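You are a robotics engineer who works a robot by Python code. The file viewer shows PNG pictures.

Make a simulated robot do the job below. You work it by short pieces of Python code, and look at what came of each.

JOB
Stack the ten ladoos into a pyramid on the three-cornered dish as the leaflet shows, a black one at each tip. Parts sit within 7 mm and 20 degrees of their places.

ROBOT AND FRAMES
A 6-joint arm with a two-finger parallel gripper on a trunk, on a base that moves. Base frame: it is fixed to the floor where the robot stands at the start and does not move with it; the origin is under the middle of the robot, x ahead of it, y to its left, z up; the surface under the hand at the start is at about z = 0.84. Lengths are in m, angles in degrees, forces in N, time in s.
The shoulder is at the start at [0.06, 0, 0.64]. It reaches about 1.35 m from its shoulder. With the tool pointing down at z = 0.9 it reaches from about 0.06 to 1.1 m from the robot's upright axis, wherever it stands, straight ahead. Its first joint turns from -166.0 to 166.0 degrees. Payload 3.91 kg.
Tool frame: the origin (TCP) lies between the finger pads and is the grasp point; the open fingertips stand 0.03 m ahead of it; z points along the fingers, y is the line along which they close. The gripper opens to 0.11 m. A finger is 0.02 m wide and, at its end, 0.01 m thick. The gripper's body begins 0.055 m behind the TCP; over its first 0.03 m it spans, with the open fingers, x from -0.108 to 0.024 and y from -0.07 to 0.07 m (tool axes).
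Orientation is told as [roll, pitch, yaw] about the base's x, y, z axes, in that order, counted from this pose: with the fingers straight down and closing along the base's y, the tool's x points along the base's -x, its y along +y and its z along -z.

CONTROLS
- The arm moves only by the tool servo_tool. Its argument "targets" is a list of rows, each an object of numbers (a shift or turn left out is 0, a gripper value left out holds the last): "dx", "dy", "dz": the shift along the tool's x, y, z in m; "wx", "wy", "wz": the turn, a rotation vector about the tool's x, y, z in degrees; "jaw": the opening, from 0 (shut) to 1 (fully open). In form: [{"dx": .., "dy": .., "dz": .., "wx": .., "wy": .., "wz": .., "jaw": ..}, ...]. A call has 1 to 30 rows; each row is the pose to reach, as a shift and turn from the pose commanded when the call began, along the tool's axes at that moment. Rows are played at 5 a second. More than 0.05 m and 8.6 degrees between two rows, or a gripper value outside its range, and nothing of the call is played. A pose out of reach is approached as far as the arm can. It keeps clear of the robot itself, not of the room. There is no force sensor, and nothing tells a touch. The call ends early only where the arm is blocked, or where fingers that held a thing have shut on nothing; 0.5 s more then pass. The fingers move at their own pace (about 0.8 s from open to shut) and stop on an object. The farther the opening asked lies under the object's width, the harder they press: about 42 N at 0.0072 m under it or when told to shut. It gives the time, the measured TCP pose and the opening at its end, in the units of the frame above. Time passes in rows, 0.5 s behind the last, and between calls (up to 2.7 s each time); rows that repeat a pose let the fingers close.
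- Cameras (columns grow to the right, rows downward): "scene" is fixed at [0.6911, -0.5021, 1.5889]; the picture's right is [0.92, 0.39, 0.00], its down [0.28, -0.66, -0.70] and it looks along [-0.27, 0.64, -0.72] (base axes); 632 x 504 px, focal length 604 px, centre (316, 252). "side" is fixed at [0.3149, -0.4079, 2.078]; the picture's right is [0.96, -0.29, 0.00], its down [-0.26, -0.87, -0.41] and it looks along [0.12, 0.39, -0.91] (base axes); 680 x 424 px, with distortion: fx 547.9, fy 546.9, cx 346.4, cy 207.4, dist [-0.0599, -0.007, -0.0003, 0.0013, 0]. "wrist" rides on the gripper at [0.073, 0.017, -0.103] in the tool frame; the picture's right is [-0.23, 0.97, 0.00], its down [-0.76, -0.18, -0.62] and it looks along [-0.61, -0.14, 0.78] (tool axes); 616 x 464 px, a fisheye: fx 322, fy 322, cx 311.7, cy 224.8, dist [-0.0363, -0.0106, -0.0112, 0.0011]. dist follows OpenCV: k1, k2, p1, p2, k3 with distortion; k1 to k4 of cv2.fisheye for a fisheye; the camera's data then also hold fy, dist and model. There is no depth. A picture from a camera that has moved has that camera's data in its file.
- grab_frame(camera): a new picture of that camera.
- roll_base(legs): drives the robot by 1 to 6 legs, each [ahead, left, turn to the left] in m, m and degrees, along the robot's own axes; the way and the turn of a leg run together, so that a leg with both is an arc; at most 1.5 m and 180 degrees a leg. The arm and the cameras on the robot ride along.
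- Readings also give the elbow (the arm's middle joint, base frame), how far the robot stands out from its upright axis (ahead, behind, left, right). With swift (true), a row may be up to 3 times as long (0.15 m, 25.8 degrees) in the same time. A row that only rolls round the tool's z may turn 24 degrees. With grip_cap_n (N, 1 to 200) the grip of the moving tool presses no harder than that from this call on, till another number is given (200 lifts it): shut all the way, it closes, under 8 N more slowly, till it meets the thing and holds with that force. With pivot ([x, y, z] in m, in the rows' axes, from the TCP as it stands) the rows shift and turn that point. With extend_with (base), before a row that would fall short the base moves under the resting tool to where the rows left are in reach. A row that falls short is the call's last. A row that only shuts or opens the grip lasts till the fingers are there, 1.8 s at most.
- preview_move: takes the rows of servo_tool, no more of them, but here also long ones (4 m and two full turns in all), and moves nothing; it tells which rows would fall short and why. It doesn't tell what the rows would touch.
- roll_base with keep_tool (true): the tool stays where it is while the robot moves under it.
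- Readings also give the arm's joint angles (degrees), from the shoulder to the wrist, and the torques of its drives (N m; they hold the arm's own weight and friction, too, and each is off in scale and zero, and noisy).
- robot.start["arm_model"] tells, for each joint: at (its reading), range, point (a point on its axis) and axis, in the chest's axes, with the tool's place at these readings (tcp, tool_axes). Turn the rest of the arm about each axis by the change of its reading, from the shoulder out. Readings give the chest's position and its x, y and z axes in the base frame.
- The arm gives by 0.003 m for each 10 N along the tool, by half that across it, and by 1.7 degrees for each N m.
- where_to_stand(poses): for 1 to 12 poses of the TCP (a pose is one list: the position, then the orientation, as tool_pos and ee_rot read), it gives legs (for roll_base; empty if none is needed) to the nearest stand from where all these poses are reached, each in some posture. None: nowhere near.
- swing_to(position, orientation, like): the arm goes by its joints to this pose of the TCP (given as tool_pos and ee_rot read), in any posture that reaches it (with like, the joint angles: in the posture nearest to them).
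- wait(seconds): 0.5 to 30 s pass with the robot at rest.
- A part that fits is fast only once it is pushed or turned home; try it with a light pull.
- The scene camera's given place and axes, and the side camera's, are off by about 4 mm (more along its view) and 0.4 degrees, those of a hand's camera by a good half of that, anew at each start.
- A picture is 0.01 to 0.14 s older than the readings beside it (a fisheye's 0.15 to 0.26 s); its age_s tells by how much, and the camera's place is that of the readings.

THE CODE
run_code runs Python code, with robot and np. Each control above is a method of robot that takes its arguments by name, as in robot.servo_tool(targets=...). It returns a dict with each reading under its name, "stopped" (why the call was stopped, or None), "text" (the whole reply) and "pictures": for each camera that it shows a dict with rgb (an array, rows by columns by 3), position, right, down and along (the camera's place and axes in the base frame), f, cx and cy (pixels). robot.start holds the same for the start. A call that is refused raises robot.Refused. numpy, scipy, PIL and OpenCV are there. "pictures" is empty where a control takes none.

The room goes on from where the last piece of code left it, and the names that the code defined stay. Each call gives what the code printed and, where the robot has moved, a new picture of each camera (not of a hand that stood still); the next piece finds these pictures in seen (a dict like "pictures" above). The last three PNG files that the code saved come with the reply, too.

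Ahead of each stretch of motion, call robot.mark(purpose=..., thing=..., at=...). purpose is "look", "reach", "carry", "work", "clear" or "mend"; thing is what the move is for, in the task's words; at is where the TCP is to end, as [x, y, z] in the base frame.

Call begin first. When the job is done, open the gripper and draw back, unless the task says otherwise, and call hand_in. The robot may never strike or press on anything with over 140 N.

Request:
begin()

```text
The code runs in /workdir/runs/start0.
clock: 0.0
tool_pos: [0.5035, 0.3161, 1.1459]
ee_rot: [-0.1, -0.1, 0.1]
width: 0.1099
joint angles: [-35.6, -4.0, 0.0, 86.3, -0.1, 97.6, 35.6]
joint torques: [1.45, -22.62, -0.23, -19.96, -0.07, -0.14, -0.06]
elbow: [0.0607, 0.0027, 1.2361]
robot x, y, heading: [0.0001, 0.0012, -0.3]
stands out: [0.624, 0.305, 0.386, 0.305]
chest position: [0.0614, 0.0013, 0.6397]
chest axes: [[1.0, 0.0, -0.0023], [0.0, 1.0, -0.001], [0.0023, 0.001, 1.0]]
at 0 s; pictures: scene, wrist, side
```

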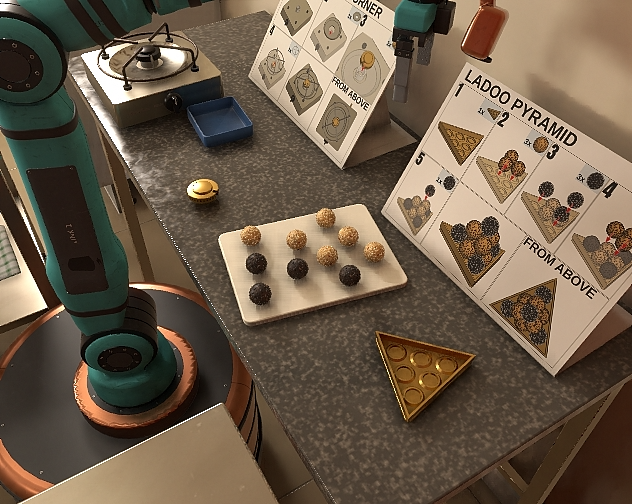

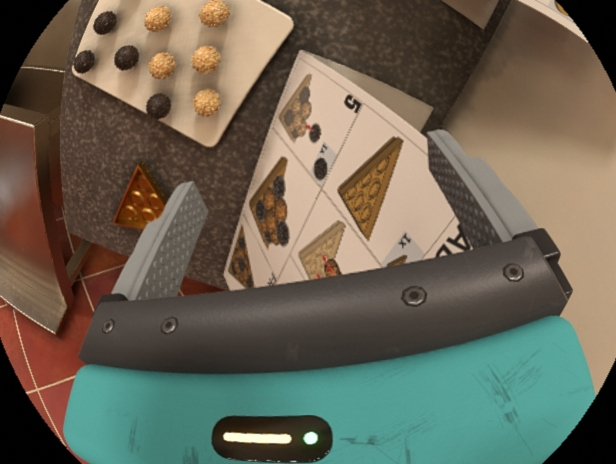

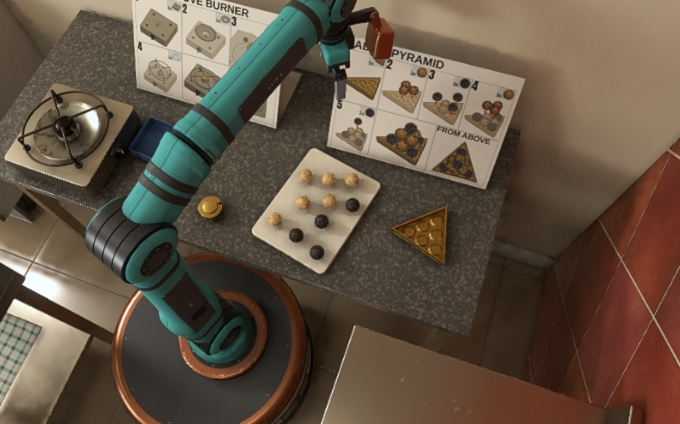

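```python
from PIL import Image
import cv2, json
S=robot.start
print(S.keys())
for k,v in S.items():
    if k not in('pictures','text'): print(k,v)
P=S['pictures']
for c in P:
    print(c,{k:v for k,v in P[c].items() if k!='rgb'})
def crop(img,box,s,name):
    im=Image.fromarray(img).crop(box); im=im.resize((int(im.width*s),int(im.height*s)),Image.LANCZOS); im.save(name)
crop(P['scene']['rgb'],(375,55,632,385),4,'a.png')
crop(P['side']['rgb'],(320,30,530,195),6,'b.png')
crop(P['wrist']['rgb'],(210,40,480,300),4,'c.png')
```

```text
dict_keys(['stopped', 'text', 'clock', 'tool_pos', 'ee_rot', 'width', 'joint angles', 'joint torques', 'elbow', 'robot x, y, heading', 'stands out', 'chest position', 'chest axes', 'pictures', 'arm_model'])
stopped None
clock 0.0
tool_pos [0.5035, 0.3161, 1.1459]
ee_rot [-0.1, -0.1, 0.1]
width 0.1099
joint angles [-35.6, -4.0, 0.0, 86.3, -0.1, 97.6, 35.6]
joint torques [1.45, -22.62, -0.23, -19.96, -0.07, -0.14, -0.06]
elbow [0.0607, 0.0027, 1.2361]
robot x, y, heading [0.0001, 0.0012, -0.3]
stands out [0.624, 0.305, 0.386, 0.305]
chest position [0.0614, 0.0013, 0.6397]
chest axes [[1.0, 0.0, -0.0023], [0.0, 1.0, -0.001], [0.0023, 0.001, 1.0]]
arm_model {'at': [-35.6, -3.97, 0.0, 86.27, -0.08, 97.59, 35.59], 'range': [[-164.0, 164.0], [-84.0, 118.0], [0.0, 0.0], [2.0, 147.0], [-164.0, 164.0], [-115.0, 115.0], [-172.0, 172.0]], 'point': [[-0.0011, -0.0005, -0.1493], [-0.0015, -0.0006, 0.0007], [-0.0119, -0.008, 0.178], [0.0013, 0.0017, 0.5953], [0.1372, 0.0991, 0.665], [0.4369, 0.3137, 0.7157], [0.4372, 0.3137, 0.6457]], 'axis': [[0.0023, 0.001, -1.0], [-0.5821, 0.8131, -0.0006], [0.0, 0.0, 0.0], [-0.5821, 0.8131, -0.0006], [0.8055, 0.5767, 0.1365], [-0.5819, 0.8132, -0.0019], [0.0047, 0.0011, -1.0]], 'slides': [False, False, False, False, False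, False, False], 'tcp': [0.4378, 0.3139, 0.5107], 'tool_axes': [[-1.0, 0.0001, -0.0047], [0.0001, 1.0, 0.0011], [0.0047, 0.0011, -1.0]]}
scene {'position': array([ 0.6911, -0.5021,  1.5889]), 'right': array([0.919 , 0.3942, 0.    ]), 'down': array([ 0.2829, -0.6596, -0.6964]), 'along': array([-0.2745,  0.64  , -0.7177]), 'f': 603.5, 'cx': 316.0, 'cy': 252.0, 'age_s': 0.037}
wrist {'position': array([0.4301, 0.3341, 1.2491]), 'right': array([ 2.275e-01,  9.738e-01, -4.000e-04]), 'down': array([ 0.7616, -0.1776,  0.6232]), 'along': array([ 0.6068, -0.1421, -0.7821]), 'f': 322.0, 'cx': 311.7, 'cy': 224.8, 'fy': 322.0, 'dist': array([-0.0363, -0.0106, -0.0112,  0.0011]), 'model': 'fisheye', 'age_s': 0.225}
side {'position': array([ 0.3149, -0.4079,  2.078 ]), 'right': array([ 0.9575, -0.2885,  0.    ]), 'down': array([-0.263 , -0.8728, -0.4111]), 'along': array([ 0.1186,  0.3936, -0.9116]), 'f': 547.9, 'cx': 346.4, 'cy': 207.4, 'fy': 546.9, 'dist': array([-0.0599, -0.007 , -0.0003,  0.0013,  0.    ]), 'model': 'radial', 'age_s': 0.078}
at 0 s; pictures: a.png, b.png, c.png
```

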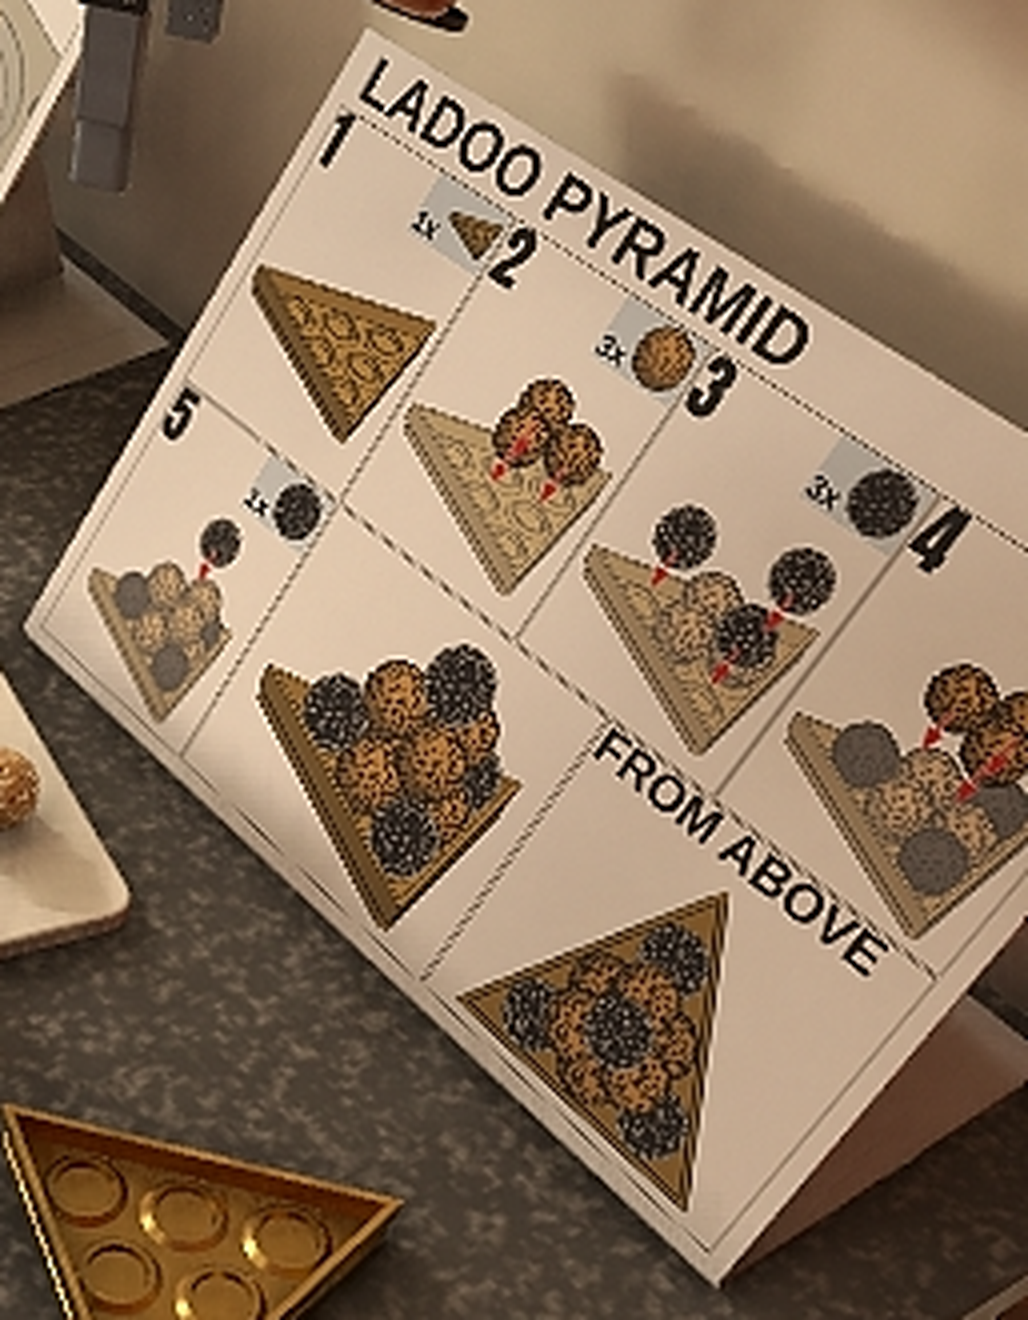

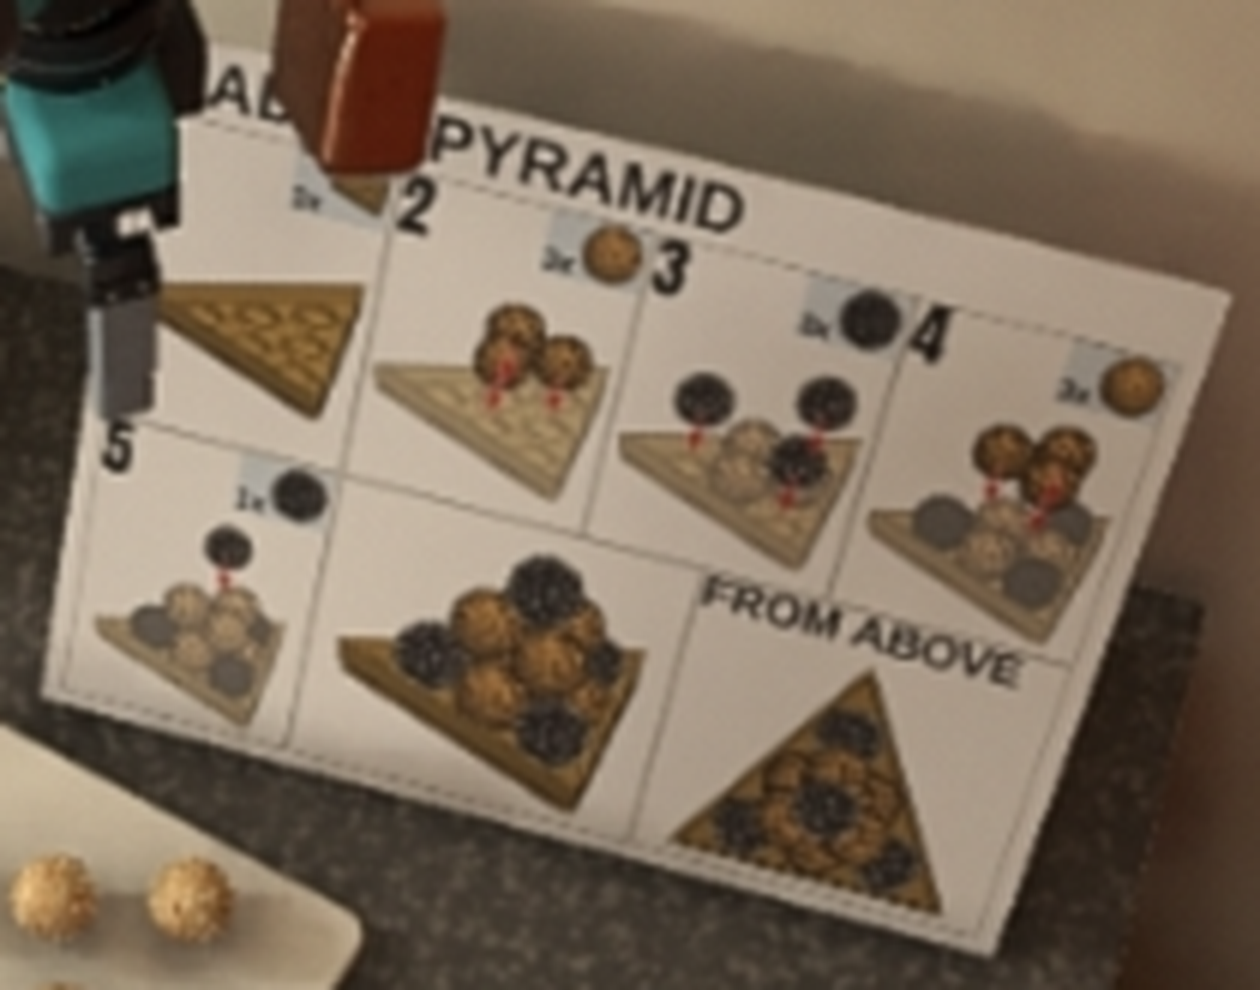

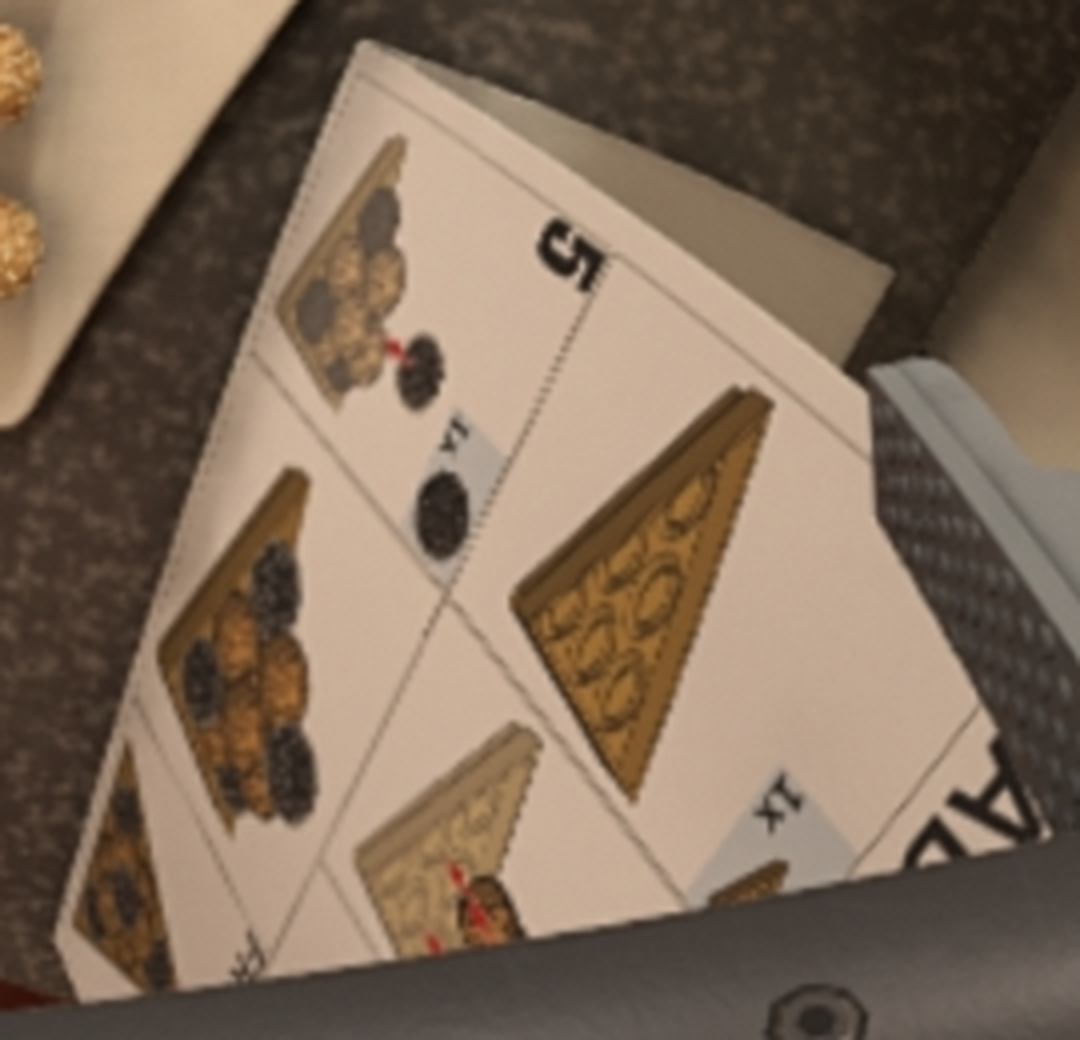

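```python
def avg(cam,n=8):
    fr=[robot.grab_frame(camera=cam)['pictures'][cam] for i in range(n)]
    d=dict(fr[-1]); d['rgb']=np.clip(np.mean([f['rgb'].astype(float) for f in fr],0)+.5,0,255).astype(np.uint8); return d
P0={c:avg(c) for c in ['scene','side','wrist']}
crop(P0['scene']['rgb'],(210,190,420,330),6,'a.png')
crop(P0['scene']['rgb'],(365,320,485,430),9,'b.png')
crop(P0['side']['rgb'],(245,140,465,280),6,'c.png')
print(robot.grab_frame(camera='scene')['text'])
```

```text
taken
at 0 s; pictures: a.png, b.png, c.png
```

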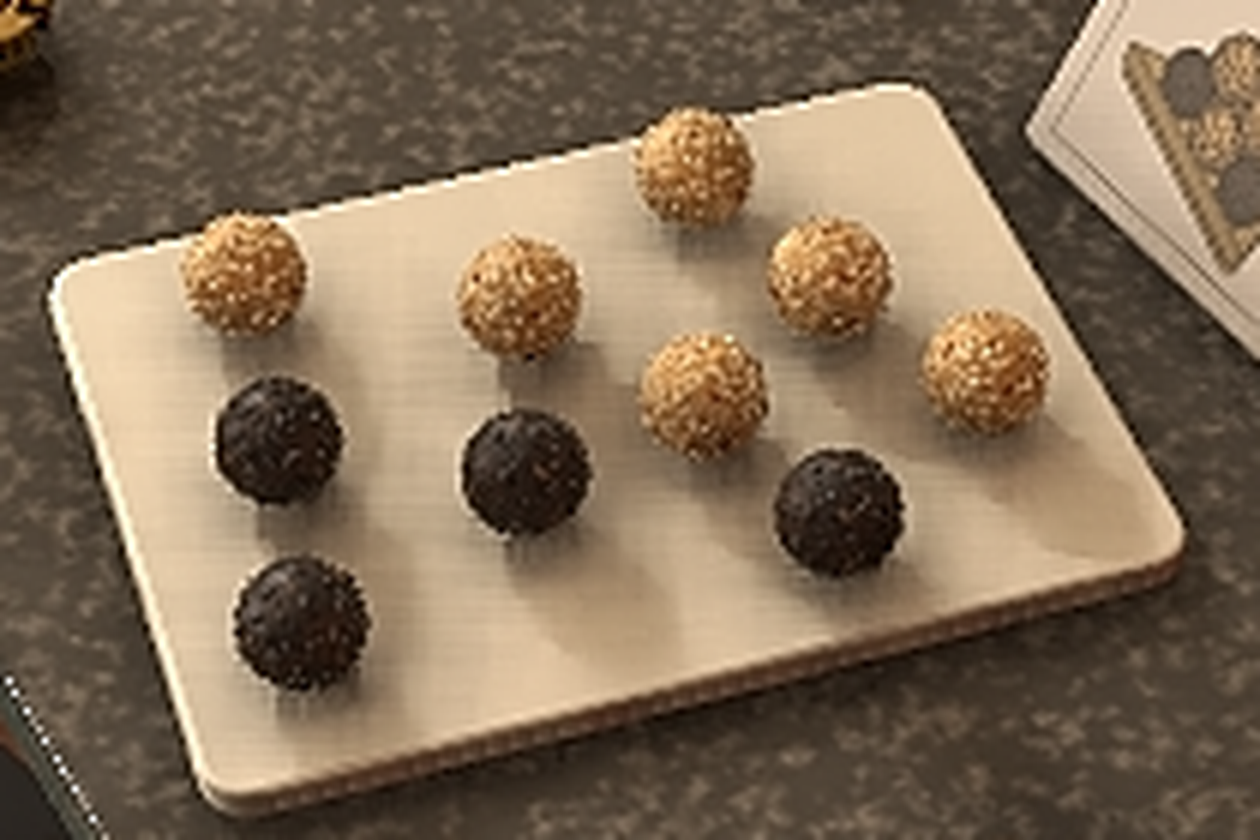

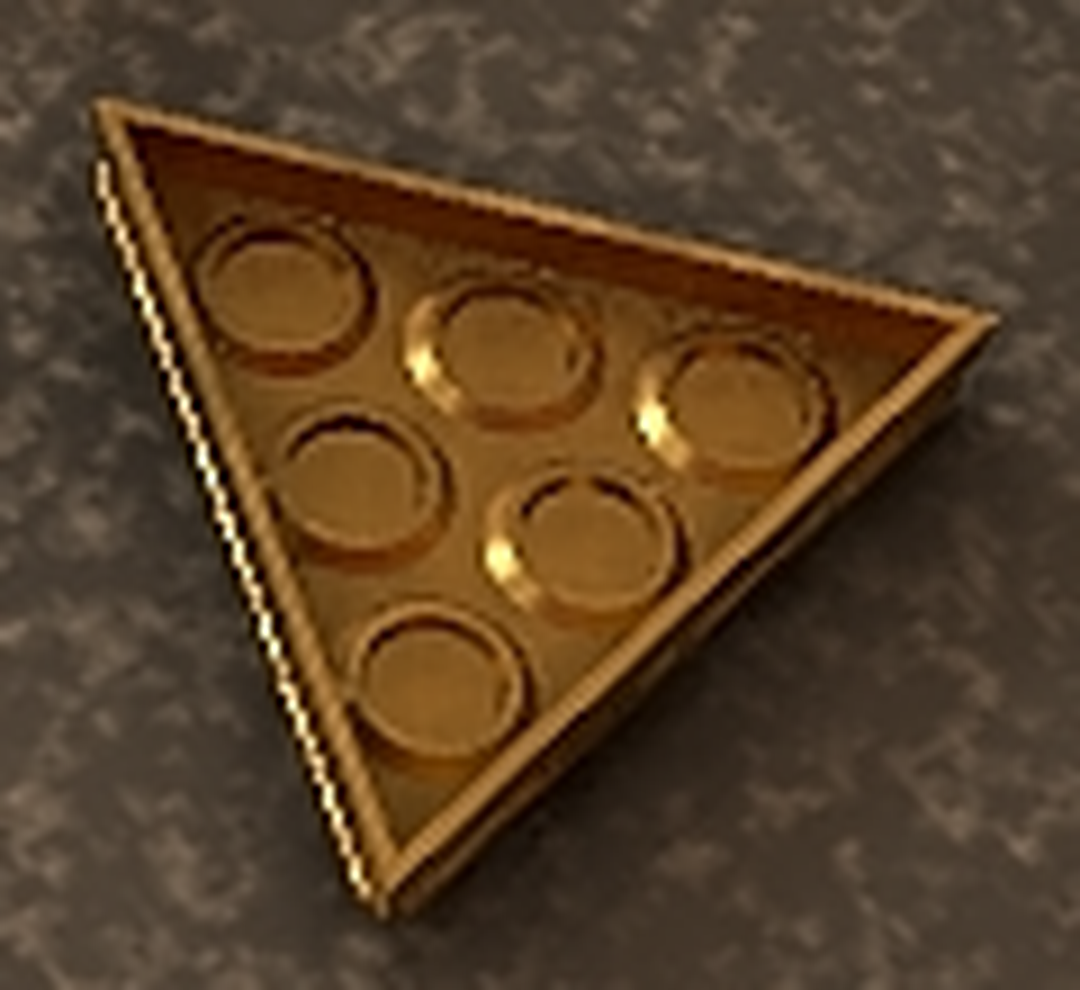

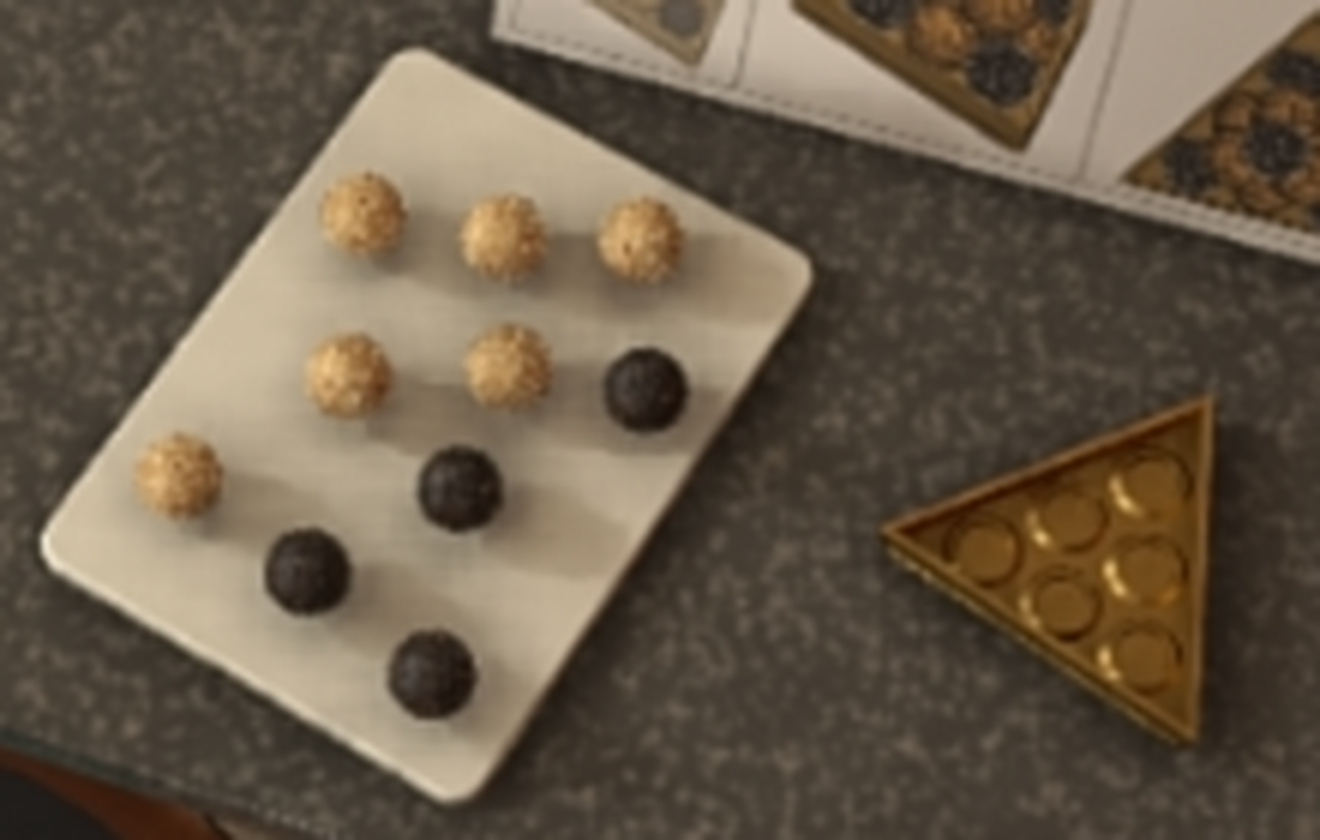

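```python
from scipy.optimize import least_squares
from scipy.spatial.transform import Rotation as Ro
np.set_printoptions(precision=4,suppress=True,linewidth=160)
def camR(c):
    R=np.array([c['right'],c['down'],c['along']],float); u,s,vt=np.linalg.svd(R); return u@vt
def proj(c,X):
    X=np.atleast_2d(X); q=(X-c['position'])@camR(c).T
    m=c.get('model')
    if m=='fisheye':
        r=np.hypot(q[:,0],q[:,1]); th=np.arctan2(r,q[:,2]); k=c['dist']
        td=th*(1+k[0]*th**2+k[1]*th**4+k[2]*th**6+k[3]*th**8)
        x=q[:,0]/np.maximum(r,1e-12)*td; y=q[:,1]/np.maximum(r,1e-12)*td
    else:
        x=q[:,0]/q[:,2]; y=q[:,1]/q[:,2]
        if m=='radial':
            k1,k2,p1,p2,k3=c['dist']; r2=x*x+y*y; g=1+k1*r2+k2*r2**2+k3*r2**3
            x,y=x*g+2*p1*x*y+p2*(r2+2*x*x), y*g+p1*(r2+2*y*y)+2*p2*x*y
    return np.c_[c['f']*x+c['cx'],c.get('fy',c['f'])*y+c['cy']]
def ray(c,uv):
    uv=np.atleast_2d(uv).astype(float); m=c.get('model')
    x=(uv[:,0]-c['cx'])/c['f']; y=(uv[:,1]-c['cy'])/c.get('fy',c['f'])
    if m=='fisheye':
        td=np.hypot(x,y); th=td.copy(); k=c['dist']
        for i in range(30):
            f=th*(1+k[0]*th**2+k[1]*th**4+k[2]*th**6+k[3]*th**8)-td
            df=1+3*k[0]*th**2+5*k[1]*th**4+7*k[2]*th**6+9*k[3]*th**8
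            th=th-f/df
        q=np.c_[x/np.maximum(td,1e-12)*np.sin(th),y/np.maximum(td,1e-12)*np.sin(th),np.cos(th)]
    else:
        if m=='radial':
            p=cv2.undistortPoints(np.c_[x,y].reshape(-1,1,2),np.eye(3),np.array(c['dist'])).reshape(-1,2); x,y=p.T
        q=np.c_[x,y,np.ones_like(x)]
    d=q@camR(c); return d/np.linalg.norm(d,axis=1,keepdims=True)
def onz(c,uv,z):
    d=ray(c,uv); t=(z-c['position'][2])/d[:,2]; return c['position']+d*t[:,None]
def tri(obs):
    A=np.zeros((3,3)); b=np.zeros(3)
    for c,uv in obs:
        d=ray(c,uv)[0]; M=np.eye(3)-np.outer(d,d); A+=M; b+=M@c['position']
    X=np.linalg.solve(A,b); return X,[ (proj(c,X)[0]-uv).round(1) for c,uv in obs]
sc,sd,w0=P0['scene'],P0['side'],P0['wrist']
Bsc={'g1':(244,274),'g2':(520,298),'g3':(694,168),'g4':(830,278),'g5':(986,372),'g6':(704,396),'k1':(278,441),'k2':(302,624),'k3':(526,472),'k4':(839,513)}
Bsd={'g1':(179,476),'g2':(349,375),'g3':(364,214),'g4':(504,237),'g5':(641,240),'g6':(509,367),'k1':(308,571),'k2':(432,674),'k3':(460,488),'k4':(646,390)}
Bsc={k:np.array(v)/6+(210,190) for k,v in Bsc.items()}; Bsd={k:np.array(v)/6+(245,140) for k,v in Bsd.items()}
for k in Bsc:
    X,r=tri([(sc,Bsc[k]),(sd,Bsd[k])]); print(k,X,r, 128/6/603.5*np.dot(X-sc['position'],sc['along']))
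Dsc={'A':(93,97),'B':(1003,317),'C':(382,903),'rA':(281,291),'rAB':(503,347),'rB':(735,402),'rAC':(352,484),'rBC':(586,540),'rC':(434,683)}
Dsd={'A':(880,530),'B':(1214,394),'C':(1196,742),'rA':(984,550),'rAB':(1069,517),'rB':(1153,484),'rAC':(1062,603),'rBC':(1146,570),'rC':(1141,657)}
Dsc={k:np.array(v)/9+(365,320) for k,v in Dsc.items()}; Dsd={k:np.array(v)/6+(245,140) for k,v in Dsd.items()}
D0={}
for k in Dsc:
    X,r=tri([(sc,Dsc[k]),(sd,Dsd[k])]); D0[k]=X; print(k,X,r)
for a,b in [('A','B'),('B','C'),('A','C'),('rA','rB'),('rB','rC'),('rA','rC')]: print(a,b,np.linalg.norm(D0[a]-D0[b]))
crop(w0['rgb'],(60,0,310,240),5,'a.png')
```

```text
g1 [0.2981 0.133  0.8685] [array([ 0.5, -0.3]), array([-0.1,  0.4])] 0.036458372601004235
g2 [0.3744 0.1562 0.868 ] [array([ 0.8, -0.5]), array([-0.2,  0.6])] 0.03625686122516006
g3 [0.3991 0.2253 0.8685] [array([ 0.8, -0.5]), array([-0.3,  0.6])] 0.03756747568302424
g4 [0.452  0.1989 0.8673] [array([ 0.7, -0.4]), array([-0.3,  0.5])] 0.03648762862944485
g5 [0.5055 0.1808 0.8679] [array([ 0.9, -0.5]), array([-0.3,  0.6])] 0.03554374722417677
g6 [0.4373 0.1404 0.8689] [array([ 0.8, -0.5]), array([-0.3,  0.6])] 0.03526571818528945
k1 [0.3372 0.0781 0.8694] [array([ 0.5, -0.3]), array([-0.1,  0.4])] 0.034815108165630354
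k2 [0.3726 0.0226 0.8694] [array([ 0.5, -0.3]), array([-0.1,  0.4])] 0.03321465407806031
k3 [0.404  0.0949 0.8692] [array([ 0.7, -0.5]), array([-0.2,  0.5])] 0.034550892659184367
k4 [0.4873 0.1142 0.8696] [array([ 0.9, -0.5]), array([-0.3,  0.6])] 0.03417013561055103
A [0.5597 0.0317 0.8626] [array([ 0.9, -0.5]), array([-0.3,  0.6])]
B [0.7085 0.0489 0.862 ] [array([ 1.4, -0.7]), array([-0.5,  0.8])]
C [ 0.6479 -0.0891  0.863 ] [array([ 1.7, -1.1]), array([-0.5,  1.1])]
rA [0.599  0.0153 0.8513] [array([ 1.1, -0.6]), array([-0.3,  0.7])]
rAB [0.6358 0.0179 0.8533] [array([ 1.3, -0.8]), array([-0.4,  0.8])]
rB [0.6729 0.0212 0.8549] [array([ 1.3, -0.7]), array([-0.4,  0.8])]
rAC [ 0.6209 -0.0156  0.8521] [array([ 1.2, -0.7]), array([-0.4,  0.8])]
rBC [ 0.6576 -0.0124  0.8538] [array([ 1.1, -0.6]), array([-0.3,  0.7])]
rC [ 0.643  -0.0463  0.8538] [array([ 0.9, -0.6]), array([-0.3,  0.6])]
A B 0.14975291041018016
B C 0.1507598358588145
A C 0.1495635467749948
rA rB 0.07418390475307844
rB rC 0.07390848158794797
rA rC 0.0757414118727738
at 0 s; pictures: a.png
```

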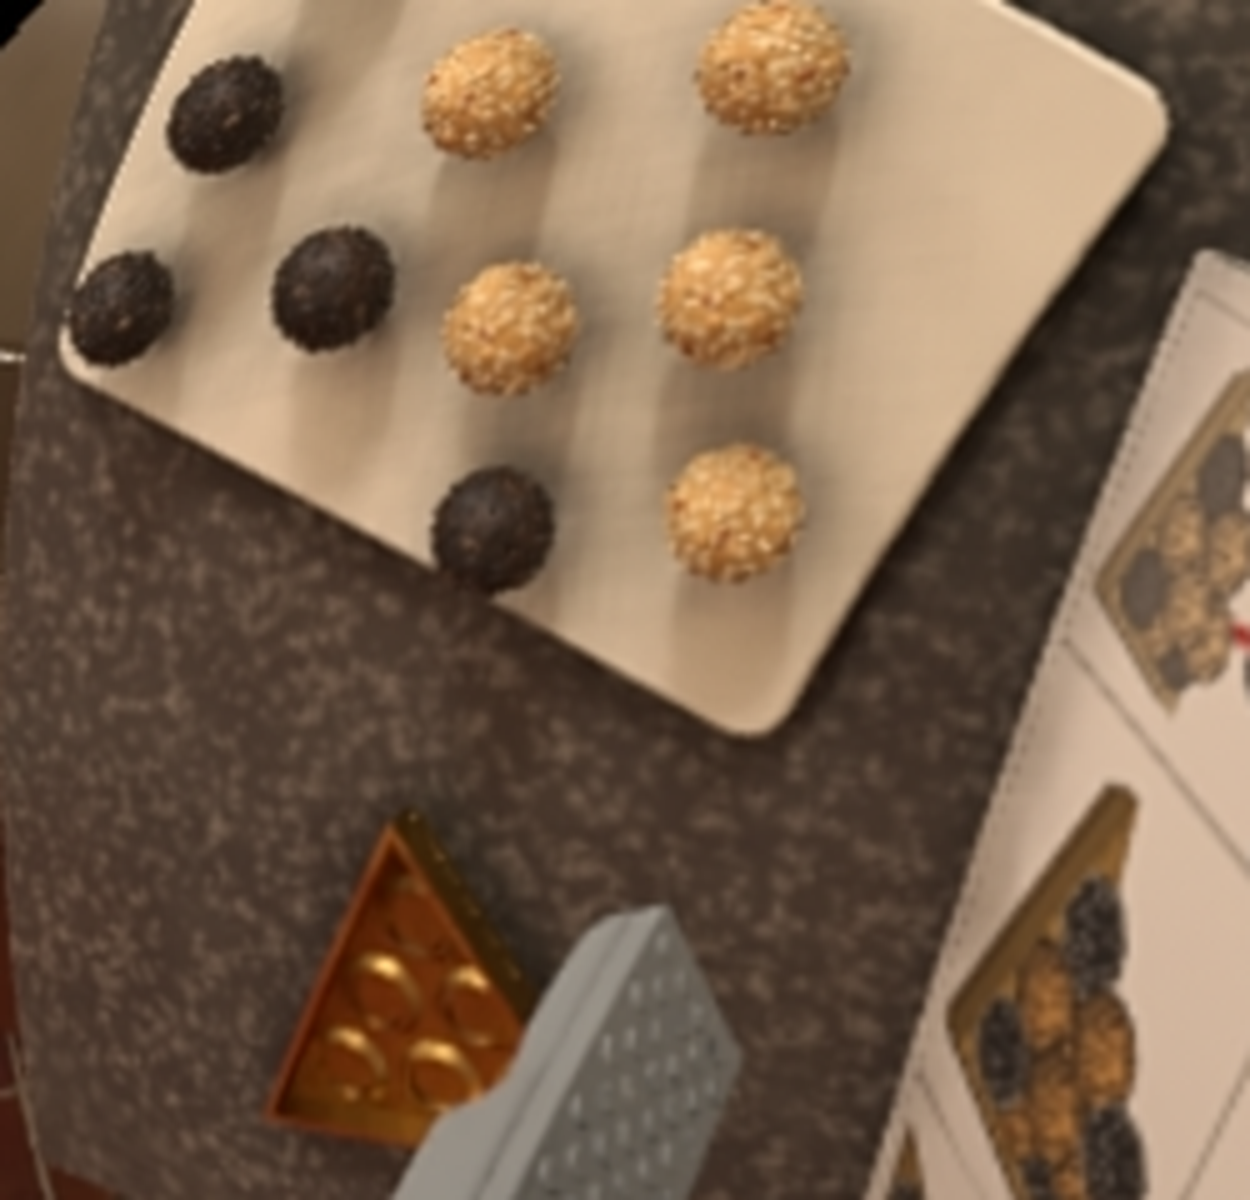

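```python
from PIL import ImageDraw
R0=np.diag([-1.,1,-1])
def Rtool(rpy): return Ro.from_euler('xyz',rpy,degrees=True).as_matrix()@R0
def over(c,box,s,name,pts=(),lines=(),col='lime'):
    im=Image.fromarray(c['rgb']).crop(box); im=im.resize((int(im.width*s),int(im.height*s)),Image.LANCZOS); d=ImageDraw.Draw(im)
    for X in pts:
        u,v=(proj(c,X)[0]-box[:2])*s; d.ellipse([u-3,v-3,u+3,v+3],outline=col)
    for L in lines:
        q=(proj(c,L)-box[:2])*s; d.line([tuple(p) for p in q],fill=col)
    im.save(name)
T=np.array(S['tool_pos']); Rt=Rtool(S['ee_rot'])
tips=[T+Rt@np.array([x,y,0.03]) for x in(-.01,.01) for y in (-.055,.055,-.065,.065)]
over(sc,(370,0,520,120),8,'a.png',tips)
over(sd,(300,0,410,110),9,'b.png',tips)
over(w0,(60,80,600,380),2.4,'c.png',tips)
print(Rt.T@(w0['position']-T), camR(w0)@Rt)
print('BL',tri([(sc,np.array([381,212.])),(sd,np.array([327,146.3]))]))
print('BR',tri([(sc,np.array([555,376.5])),(sd,np.array([485.3,189.3]))]))
BL=tri([(sc,np.array([381,212.])),(sd,np.array([327,146.3]))])[0]
print('n3',tri([(sc,np.array([375+710/4,55+388/4])),(sd,np.array([320+670/6,30+268/6]))]))
print('n4',tri([(sc,np.array([375+940/4,55+540/4])),(sd,np.array([320+930/6,30+335/6]))]))
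```

```text
[ 0.0732  0.0179 -0.1034] [[-0.2292  0.9734 -0.0009]
 [-0.7624 -0.1801 -0.6216]
 [-0.6052 -0.1418  0.7834]]
BL (array([0.4763, 0.306 , 0.8432]), [array([ 0.8, -0.5]), array([-0.3,  0.6])])
BR (array([0.8208, 0.0692, 0.8464]), [array([ 1.9, -0.8]), array([-0.7,  0.9])])
n3 (array([0.7278, 0.2928, 1.0617]), [array([ 2.3, -1. ]), array([-1. ,  1.1])])
n4 (array([0.8116, 0.2358, 1.0614]), [array([ 2.4, -0.9]), array([-1.,  1.])])
at 0 s; pictures: a.png, b.png, c.png
```

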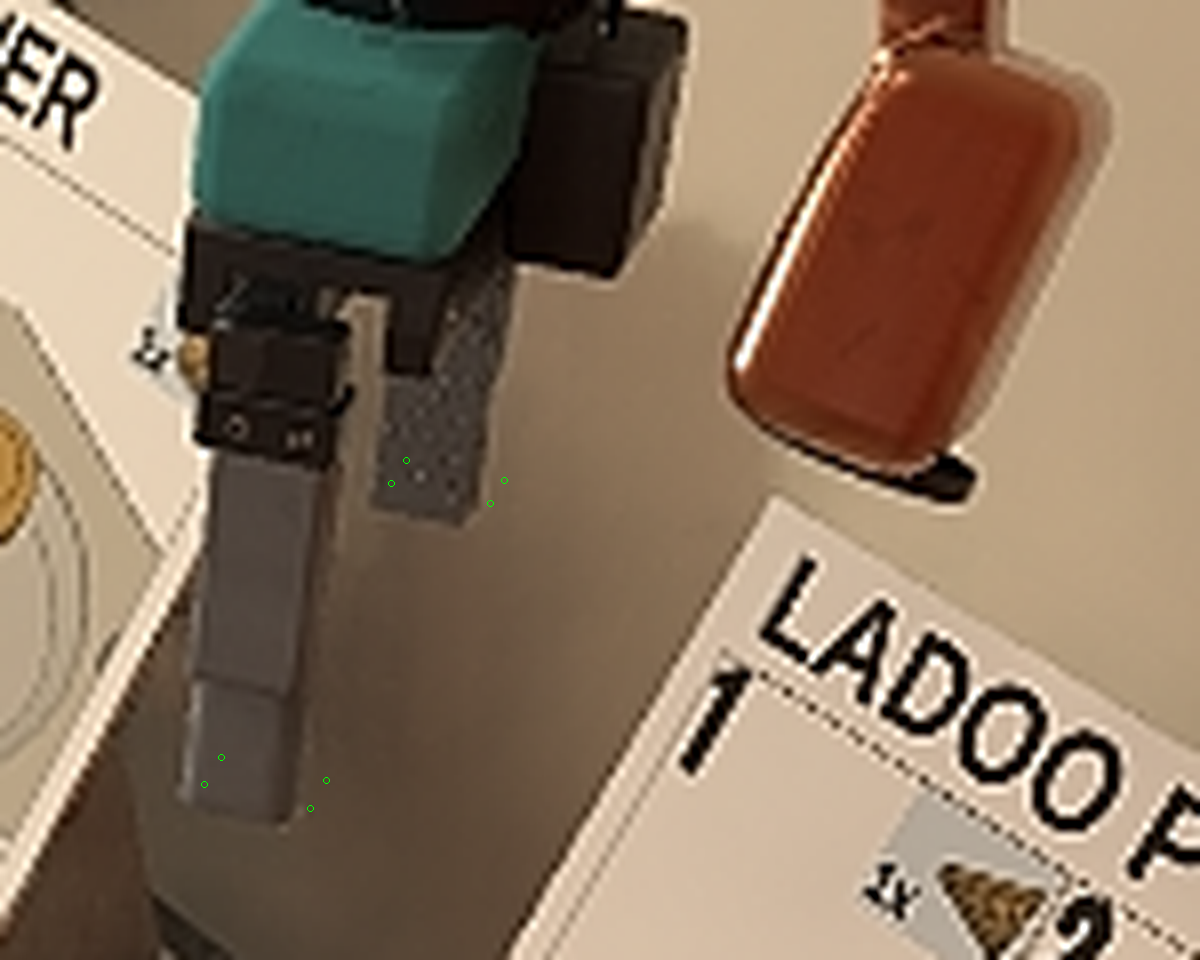

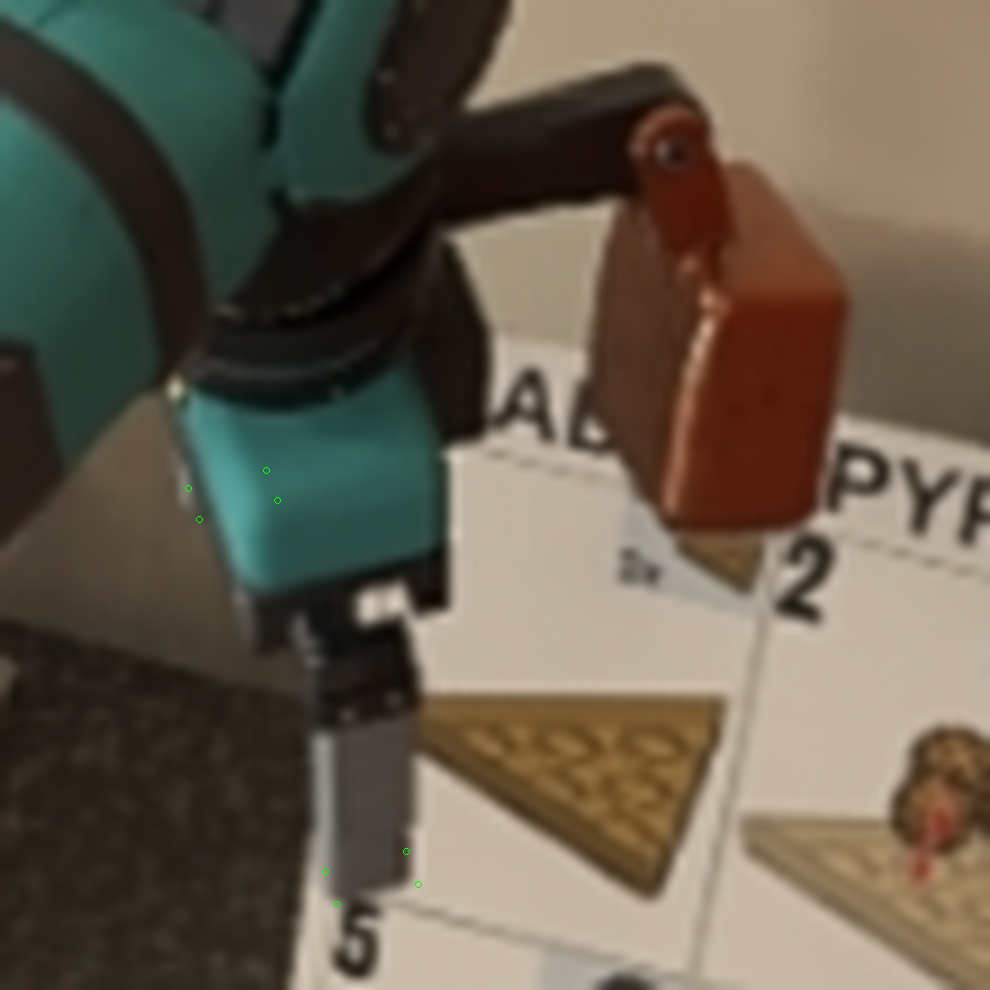

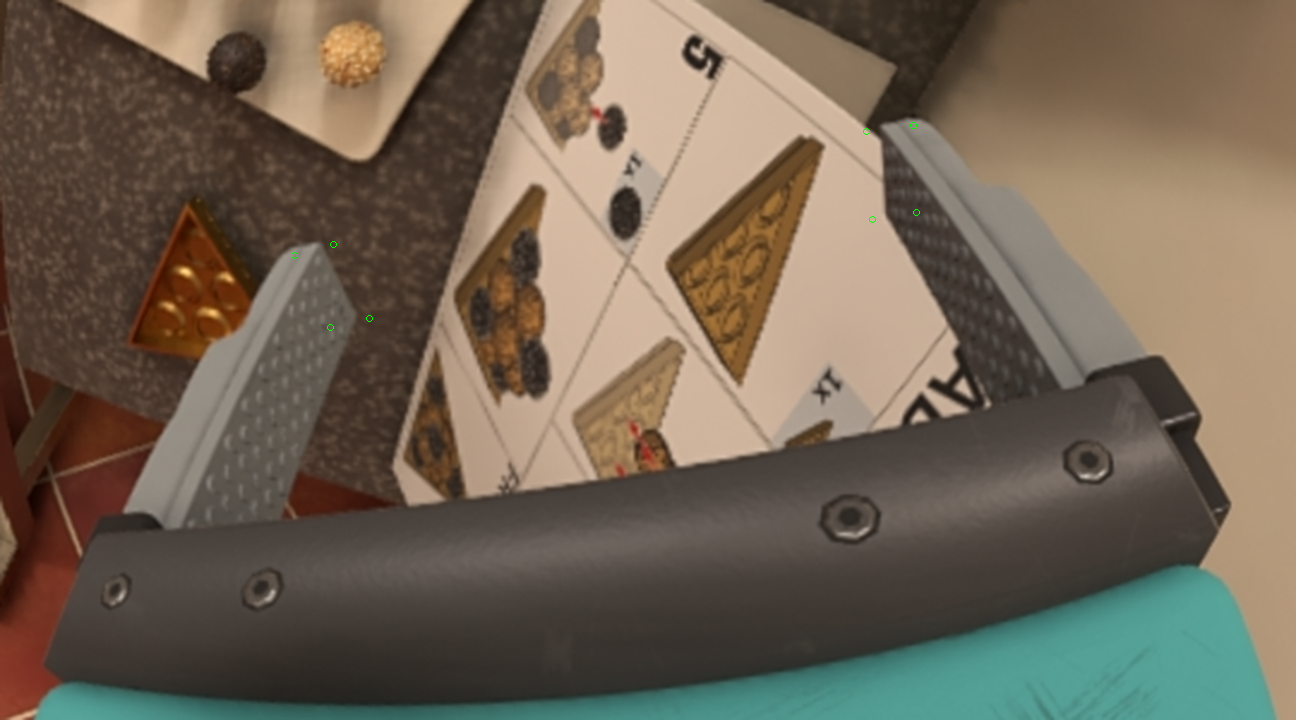

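```python
from scipy.ndimage import map_coordinates, gaussian_filter1d
def fitball(c,uv,ang,it=3,span=0.25,keep=None,ret=False):
    img=cv2.cvtColor(c['rgb'],cv2.COLOR_RGB2LAB).astype(float); img[...,1:]*=2.0
    d=ray(c,uv)[0]
    for _ in range(it):
        e1=camR(c)[0]-d*np.dot(camR(c)[0],d); e1/=np.linalg.norm(e1); e2=np.cross(d,e1)
        ph=np.radians(np.arange(0,360,4)); 
        if keep is not None: ph=np.array([p for p in ph if any((np.degrees(p)-a)%360<=(b-a) for a,b in keep)])
        rr=np.linspace(1-span-.15,1+span+.15,81)*ang
        dirs=np.cos(rr)[None,:,None]*d+np.sin(rr)[None,:,None]*(np.cos(ph)[:,None,None]*e1+np.sin(ph)[:,None,None]*e2)
        q=proj(c,c['position']+dirs.reshape(-1,3)).reshape(len(ph),len(rr),2)
        ok=((q>=1).all(2)&(q[...,0]<img.shape[1]-1)&(q[...,1]<img.shape[0]-1))[:,:58].all(1)
        v=np.stack([map_coordinates(img[...,k],[q[...,1]-.5,q[...,0]-.5],order=1,mode='nearest') for k in range(3)],-1)
        v=gaussian_filter1d(v,1.0,axis=0,mode='wrap' if keep is None else 'nearest')
        g=np.linalg.norm(gaussian_filter1d(v,3,axis=1,order=1),axis=2); g[:,np.abs(rr/ang-1)>span]=0
        j=g.argmax(1); E=dirs[np.arange(len(ph)),j][ok]
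        def f(p):
            dd=d+p[0]*e1+p[1]*e2; dd/=np.linalg.norm(dd); return (np.arccos(np.clip(E@dd,-1,1))-p[2])/ang
        r=least_squares(f,[0,0,ang],loss='cauchy',f_scale=0.03,x_scale=ang)
        d=d+r.x[0]*e1+r.x[1]*e2; d/=np.linalg.norm(d); ang=r.x[2]; span=max(span*0.7,0.12)
    out=(proj(c,c['position']+d)[0],ang,np.median(np.abs(r.fun)))
    return out+(E,) if ret else out
Bw={'k1':(225,114),'k2':(123,307),'k3':(333,289),'k4':(493,528),'g2':(490,94),'g3':(773,66),'g4':(730,299),'g5':(735,513),'g6':(510,328)}
Bw={k:np.array(v)/5+(60,0) for k,v in Bw.items()}
OBS=[]  # (camname, camdict, point, uv, sigma, ang)
for nm,c,B in[('scene',sc,Bsc),('side',sd,Bsd),('wrist',w0,Bw)]:
    for k in B:
        X=tri([(sc,Bsc[k]),(sd,Bsd[k])])[0]; dist=np.linalg.norm(X-c['position'])
        uv,a,q=fitball(c,B[k],0.0175/dist)
        print(nm,k,(uv-B[k]).round(2),round(2*np.sin(a)*dist,4),round(q,3),(proj(c,X)[0]-uv).round(1))
        OBS.append((nm,c,k,uv,0.3,a))
for k in Dsc:
    OBS.append(('scene',sc,k,Dsc[k],0.6,None)); OBS.append(('side',sd,k,Dsd[k],0.6,None))
OBS.append(('wrist',w0,'A',np.array([393,822])/5+(60,0),0.7,None)); OBS.append(('wrist',w0,'C',np.array([265,1120])/5+(60,0),0.7,None))
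OBS+= [('scene',sc,'BL',np.array([210+1025/6,190+133/6]),0.7,None),('side',sd,'BL',np.array([245+491/6,140+38/6]),0.7,None),('wrist',w0,'BL',np.array([60+1198/5,252/5]),1.2,None),
 ('scene',sc,'BR',np.array([375+720/4,55+1285/4]),0.7,None),('side',sd,'BR',np.array([320+992/6,30+957/6]),0.7,None),('wrist',w0,'BR',np.array([210+54/4,40+940/4]),1.2,None)]
def adj(c,p):
    R=camR(c); o=dict(c); o['position']=c['position']+R.T@p[:3]
    R2=Ro.from_rotvec(p[3:6]).as_matrix()@R; o['right'],o['down'],o['along']=R2; return o
CN=['scene','side','wrist']
PRI={'scene':np.r_[.003,.003,.006,np.radians([.3,.3,.3])],'side':np.r_[.003,.003,.006,np.radians([.3,.3,.3])],'wrist':np.r_[.0017,.0017,.003,np.radians([.2,.2,.2])]}
FIX=[]  # (camname, camdict, X, uv, sigma)
def BA(verbose=True):
    global CAL,PT,RAD
    names=sorted({o[2] for o in OBS}); ix={n:i for i,n in enumerate(names)}
    x0=np.r_[np.zeros(18),0.0178,np.concatenate([tri([(o[1],o[3]) for o in OBS if o[2]==n])[0] for n in names])]
    groups={}
    for o in OBS: groups.setdefault(id(o[1]),[]).append(o)
    def f(x,rep=False):
        cal={n:x[6*i:6*i+6] for i,n in enumerate(CN)}; Xs=x[19:].reshape(-1,3)
        r=[cal[n]/PRI[n] for n in CN]
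        for g in groups.values():
            c=adj(g[0][1],cal[g[0][0]]); X=Xs[[ix[o[2]] for o in g]]
            e=proj(c,X)-np.array([o[3] for o in g]); r.append((e/np.array([o[4] for o in g])[:,None]).ravel())
            if rep: print(g[0][0],' '.join('%s(%.1f,%.1f)'%(o[2],*ee) for o,ee in zip(g,e)))
            if g[0][0]=='wrist': r.append(np.array([(np.arcsin(x[18]/np.linalg.norm(XX-c['position']))-o[5])*c['f']/(1.5*o[4]) for o,XX in zip(g,X) if o[5]]))
        for nm,c,X,uv,s in FIX:
            e=proj(adj(c,cal[nm]),X)[0]-uv; r.append(e/s)
            if rep: print('fix',nm,e.round(1))
        z=np.array([Xs[ix[k],2] for k in Bsc]); r.append((z-z.mean())/0.0003)
        for grp in (['A','B','C'],['rA','rB','rC','rAB','rAC','rBC']):
            z=np.array([Xs[ix[k],2] for k in grp]); r.append((z-z.mean())/0.0002)
        return np.concatenate(r)
    s=least_squares(f,x0,loss='soft_l1',f_scale=1.5,x_scale=0.001)
    CAL={n:s.x[6*i:6*i+6] for i,n in enumerate(CN)}; RAD=s.x[18]; PT={n:s.x[19:].reshape(-1,3)[ix[n]] for n in names}
    if verbose:
        f(s.x,True)
        for n in CN: print(n,(CAL[n][:3]*1000).round(1),np.degrees(CAL[n][3:]).round(2))
        print('R',RAD,'cost',s.cost)
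        for n in names: print(n,PT[n])
BA()
```

```text
scene g1 [-0.   -0.17] 0.0339 0.03 [ 0.5 -0.1]
scene g2 [-0.03  0.19] 0.0344 0.02 [ 0.8 -0.7]
scene g3 [-0.07  0.04] 0.0346 0.019 [ 0.9 -0.5]
scene g4 [ 0.58 -0.51] 0.0321 0.036 [0.2 0.1]
scene g5 [ 1.4  -0.61] 0.0305 0.028 [-0.5  0.1]
scene g6 [0.06 0.16] 0.0341 0.028 [ 0.8 -0.7]
scene k1 [0.05 0.13] 0.0345 0.008 [ 0.5 -0.5]
scene k2 [-0.14 -0.03] 0.0345 0.007 [ 0.6 -0.3]
scene k3 [-0.13  0.1 ] 0.0344 0.013 [ 0.9 -0.6]
scene k4 [-0.06 -0.  ] 0.0342 0.007 [ 1.  -0.5]
side g1 [0.17 0.13] 0.034 0.028 [-0.3  0.2]
side g2 [-0.11  0.32] 0.0349 0.019 [-0.1  0.2]
side g3 [-0.08 -0.21] 0.033 0.053 [-0.2  0.8]
side g4 [0.16 0.04] 0.0335 0.044 [-0.4  0.5]
side g5 [ 0.09 -0.28] 0.0334 0.027 [-0.4  0.9]
side g6 [ 0.28 -0.06] 0.0346 0.052 [-0.5  0.6]
side k1 [-0.13  0.19] 0.0342 0.012 [-0.   0.2]
side k2 [0.06 0.16] 0.0343 0.014 [-0.2  0.2]
side k3 [0.08 0.27] 0.0341 0.016 [-0.3  0.3]
side k4 [-0.1   0.14] 0.0342 0.014 [-0.2  0.5]
wrist k1 [0.05 0.13] 0.0349 0.014 [0.3 1.9]
wrist k2 [-0.35  0.34] 0.0346 0.013 [0.6 1.6]
wrist k3 [-0.04 -0.13] 0.035 0.008 [0.5 1.5]
wrist k4 [0.02 0.55] 0.0345 0.013 [-0.2  1.2]
wrist g2 [-0.71  0.48] 0.0341 0.017 [1.4 1. ]
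wrist g3 [-0.35  0.93] 0.0344 0.022 [-0.4  1.2]
wrist g4 [ 0.02 -0.33] 0.035 0.024 [0.3 1. ]
wrist g5 [-0.31  0.25] 0.0355 0.03 [-0.1  0.2]
wrist g6 [-0.1   0.26] 0.0351 0.02 [0.2 1.2]
scene g1(0.0,0.2) g2(-0.0,-0.1) g3(0.5,-0.1) g4(-0.3,0.1) g5(-0.7,0.2) g6(0.1,-0.1) k1(-0.1,-0.1) k2(-0.1,-0.0) k3(0.0,-0.1) k4(0.1,-0.1) A(0.3,0.2) B(0.0,0.1) C(0.5,-0.2) rA(-0.0,-0.1) rAB(0.1,-0.0) rB(0.1,0.2) rAC(0.0,-0.2) rBC(-0.0,0.1) rC(-0.1,0.0) BL(0.4,0.0) BR(0.1,-0.0)
side g1(-0.1,-0.1) g2(0.2,0.2) g3(0.1,0.2) g4(-0.1,-0.3) g5(0.2,-0.1) g6(-0.2,0.2) k1(0.1,-0.1) k2(-0.0,-0.0) k3(-0.1,0.0) k4(0.0,-0.0) A(-0.2,-0.3) B(-0.2,-0.1) C(-0.0,0.5) rA(0.2,0.1) rAB(-0.2,0.1) rB(-0.3,-0.1) rAC(0.1,0.2) rBC(-0.0,-0.1) rC(0.1,-0.2) BL(0.0,-0.1) BR(0.0,-0.1)
wrist k1(0.1,0.1) k2(0.1,0.1) k3(-0.0,0.1) k4(-0.1,-0.1) g2(0.1,-0.1) g3(-0.1,-0.2) g4(0.1,0.2) g5(0.2,0.1) g6(-0.0,0.0) A(-0.4,-0.2) C(-0.5,-0.4) BL(-0.4,-0.7) BR(-0.4,-0.5)
scene [ 0.8 -1.7 -4.8] [-0.05  0.03  0.07]
side [-0.6  0.1  0.7] [ 0.    0.08 -0.15]
wrist [-0.3 -0.3  1.6] [-0.04  0.    0.  ]
R 0.01727019833164453 cost 12.092638198990839
A [0.5587 0.0352 0.8593]
B [0.7081 0.0518 0.8593]
BL [0.4751 0.3075 0.8442]
BR [0.8202 0.0702 0.847 ]
C [ 0.6473 -0.087   0.8592]
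g1 [0.2964 0.134  0.8699]
g2 [0.373  0.156  0.8699]
g3 [0.398  0.2266 0.8699]
g4 [0.451  0.2    0.8699]
g5 [0.5052 0.1823 0.87  ]
g6 [0.4361 0.1415 0.8699]
k1 [0.3352 0.0794 0.8699]
k2 [0.3706 0.0237 0.8699]
k3 [0.4022 0.0958 0.8698]
k4 [0.4858 0.1157 0.8698]
rA [0.598  0.0167 0.8508]
rAB [0.6348 0.0204 0.8508]
rAC [ 0.6199 -0.014   0.8508]
rB [0.6723 0.0247 0.8508]
rBC [ 0.657  -0.0097  0.8508]
rC [ 0.6423 -0.0438  0.8508]
at 0 s; pictures: none, as the robot has not moved
```

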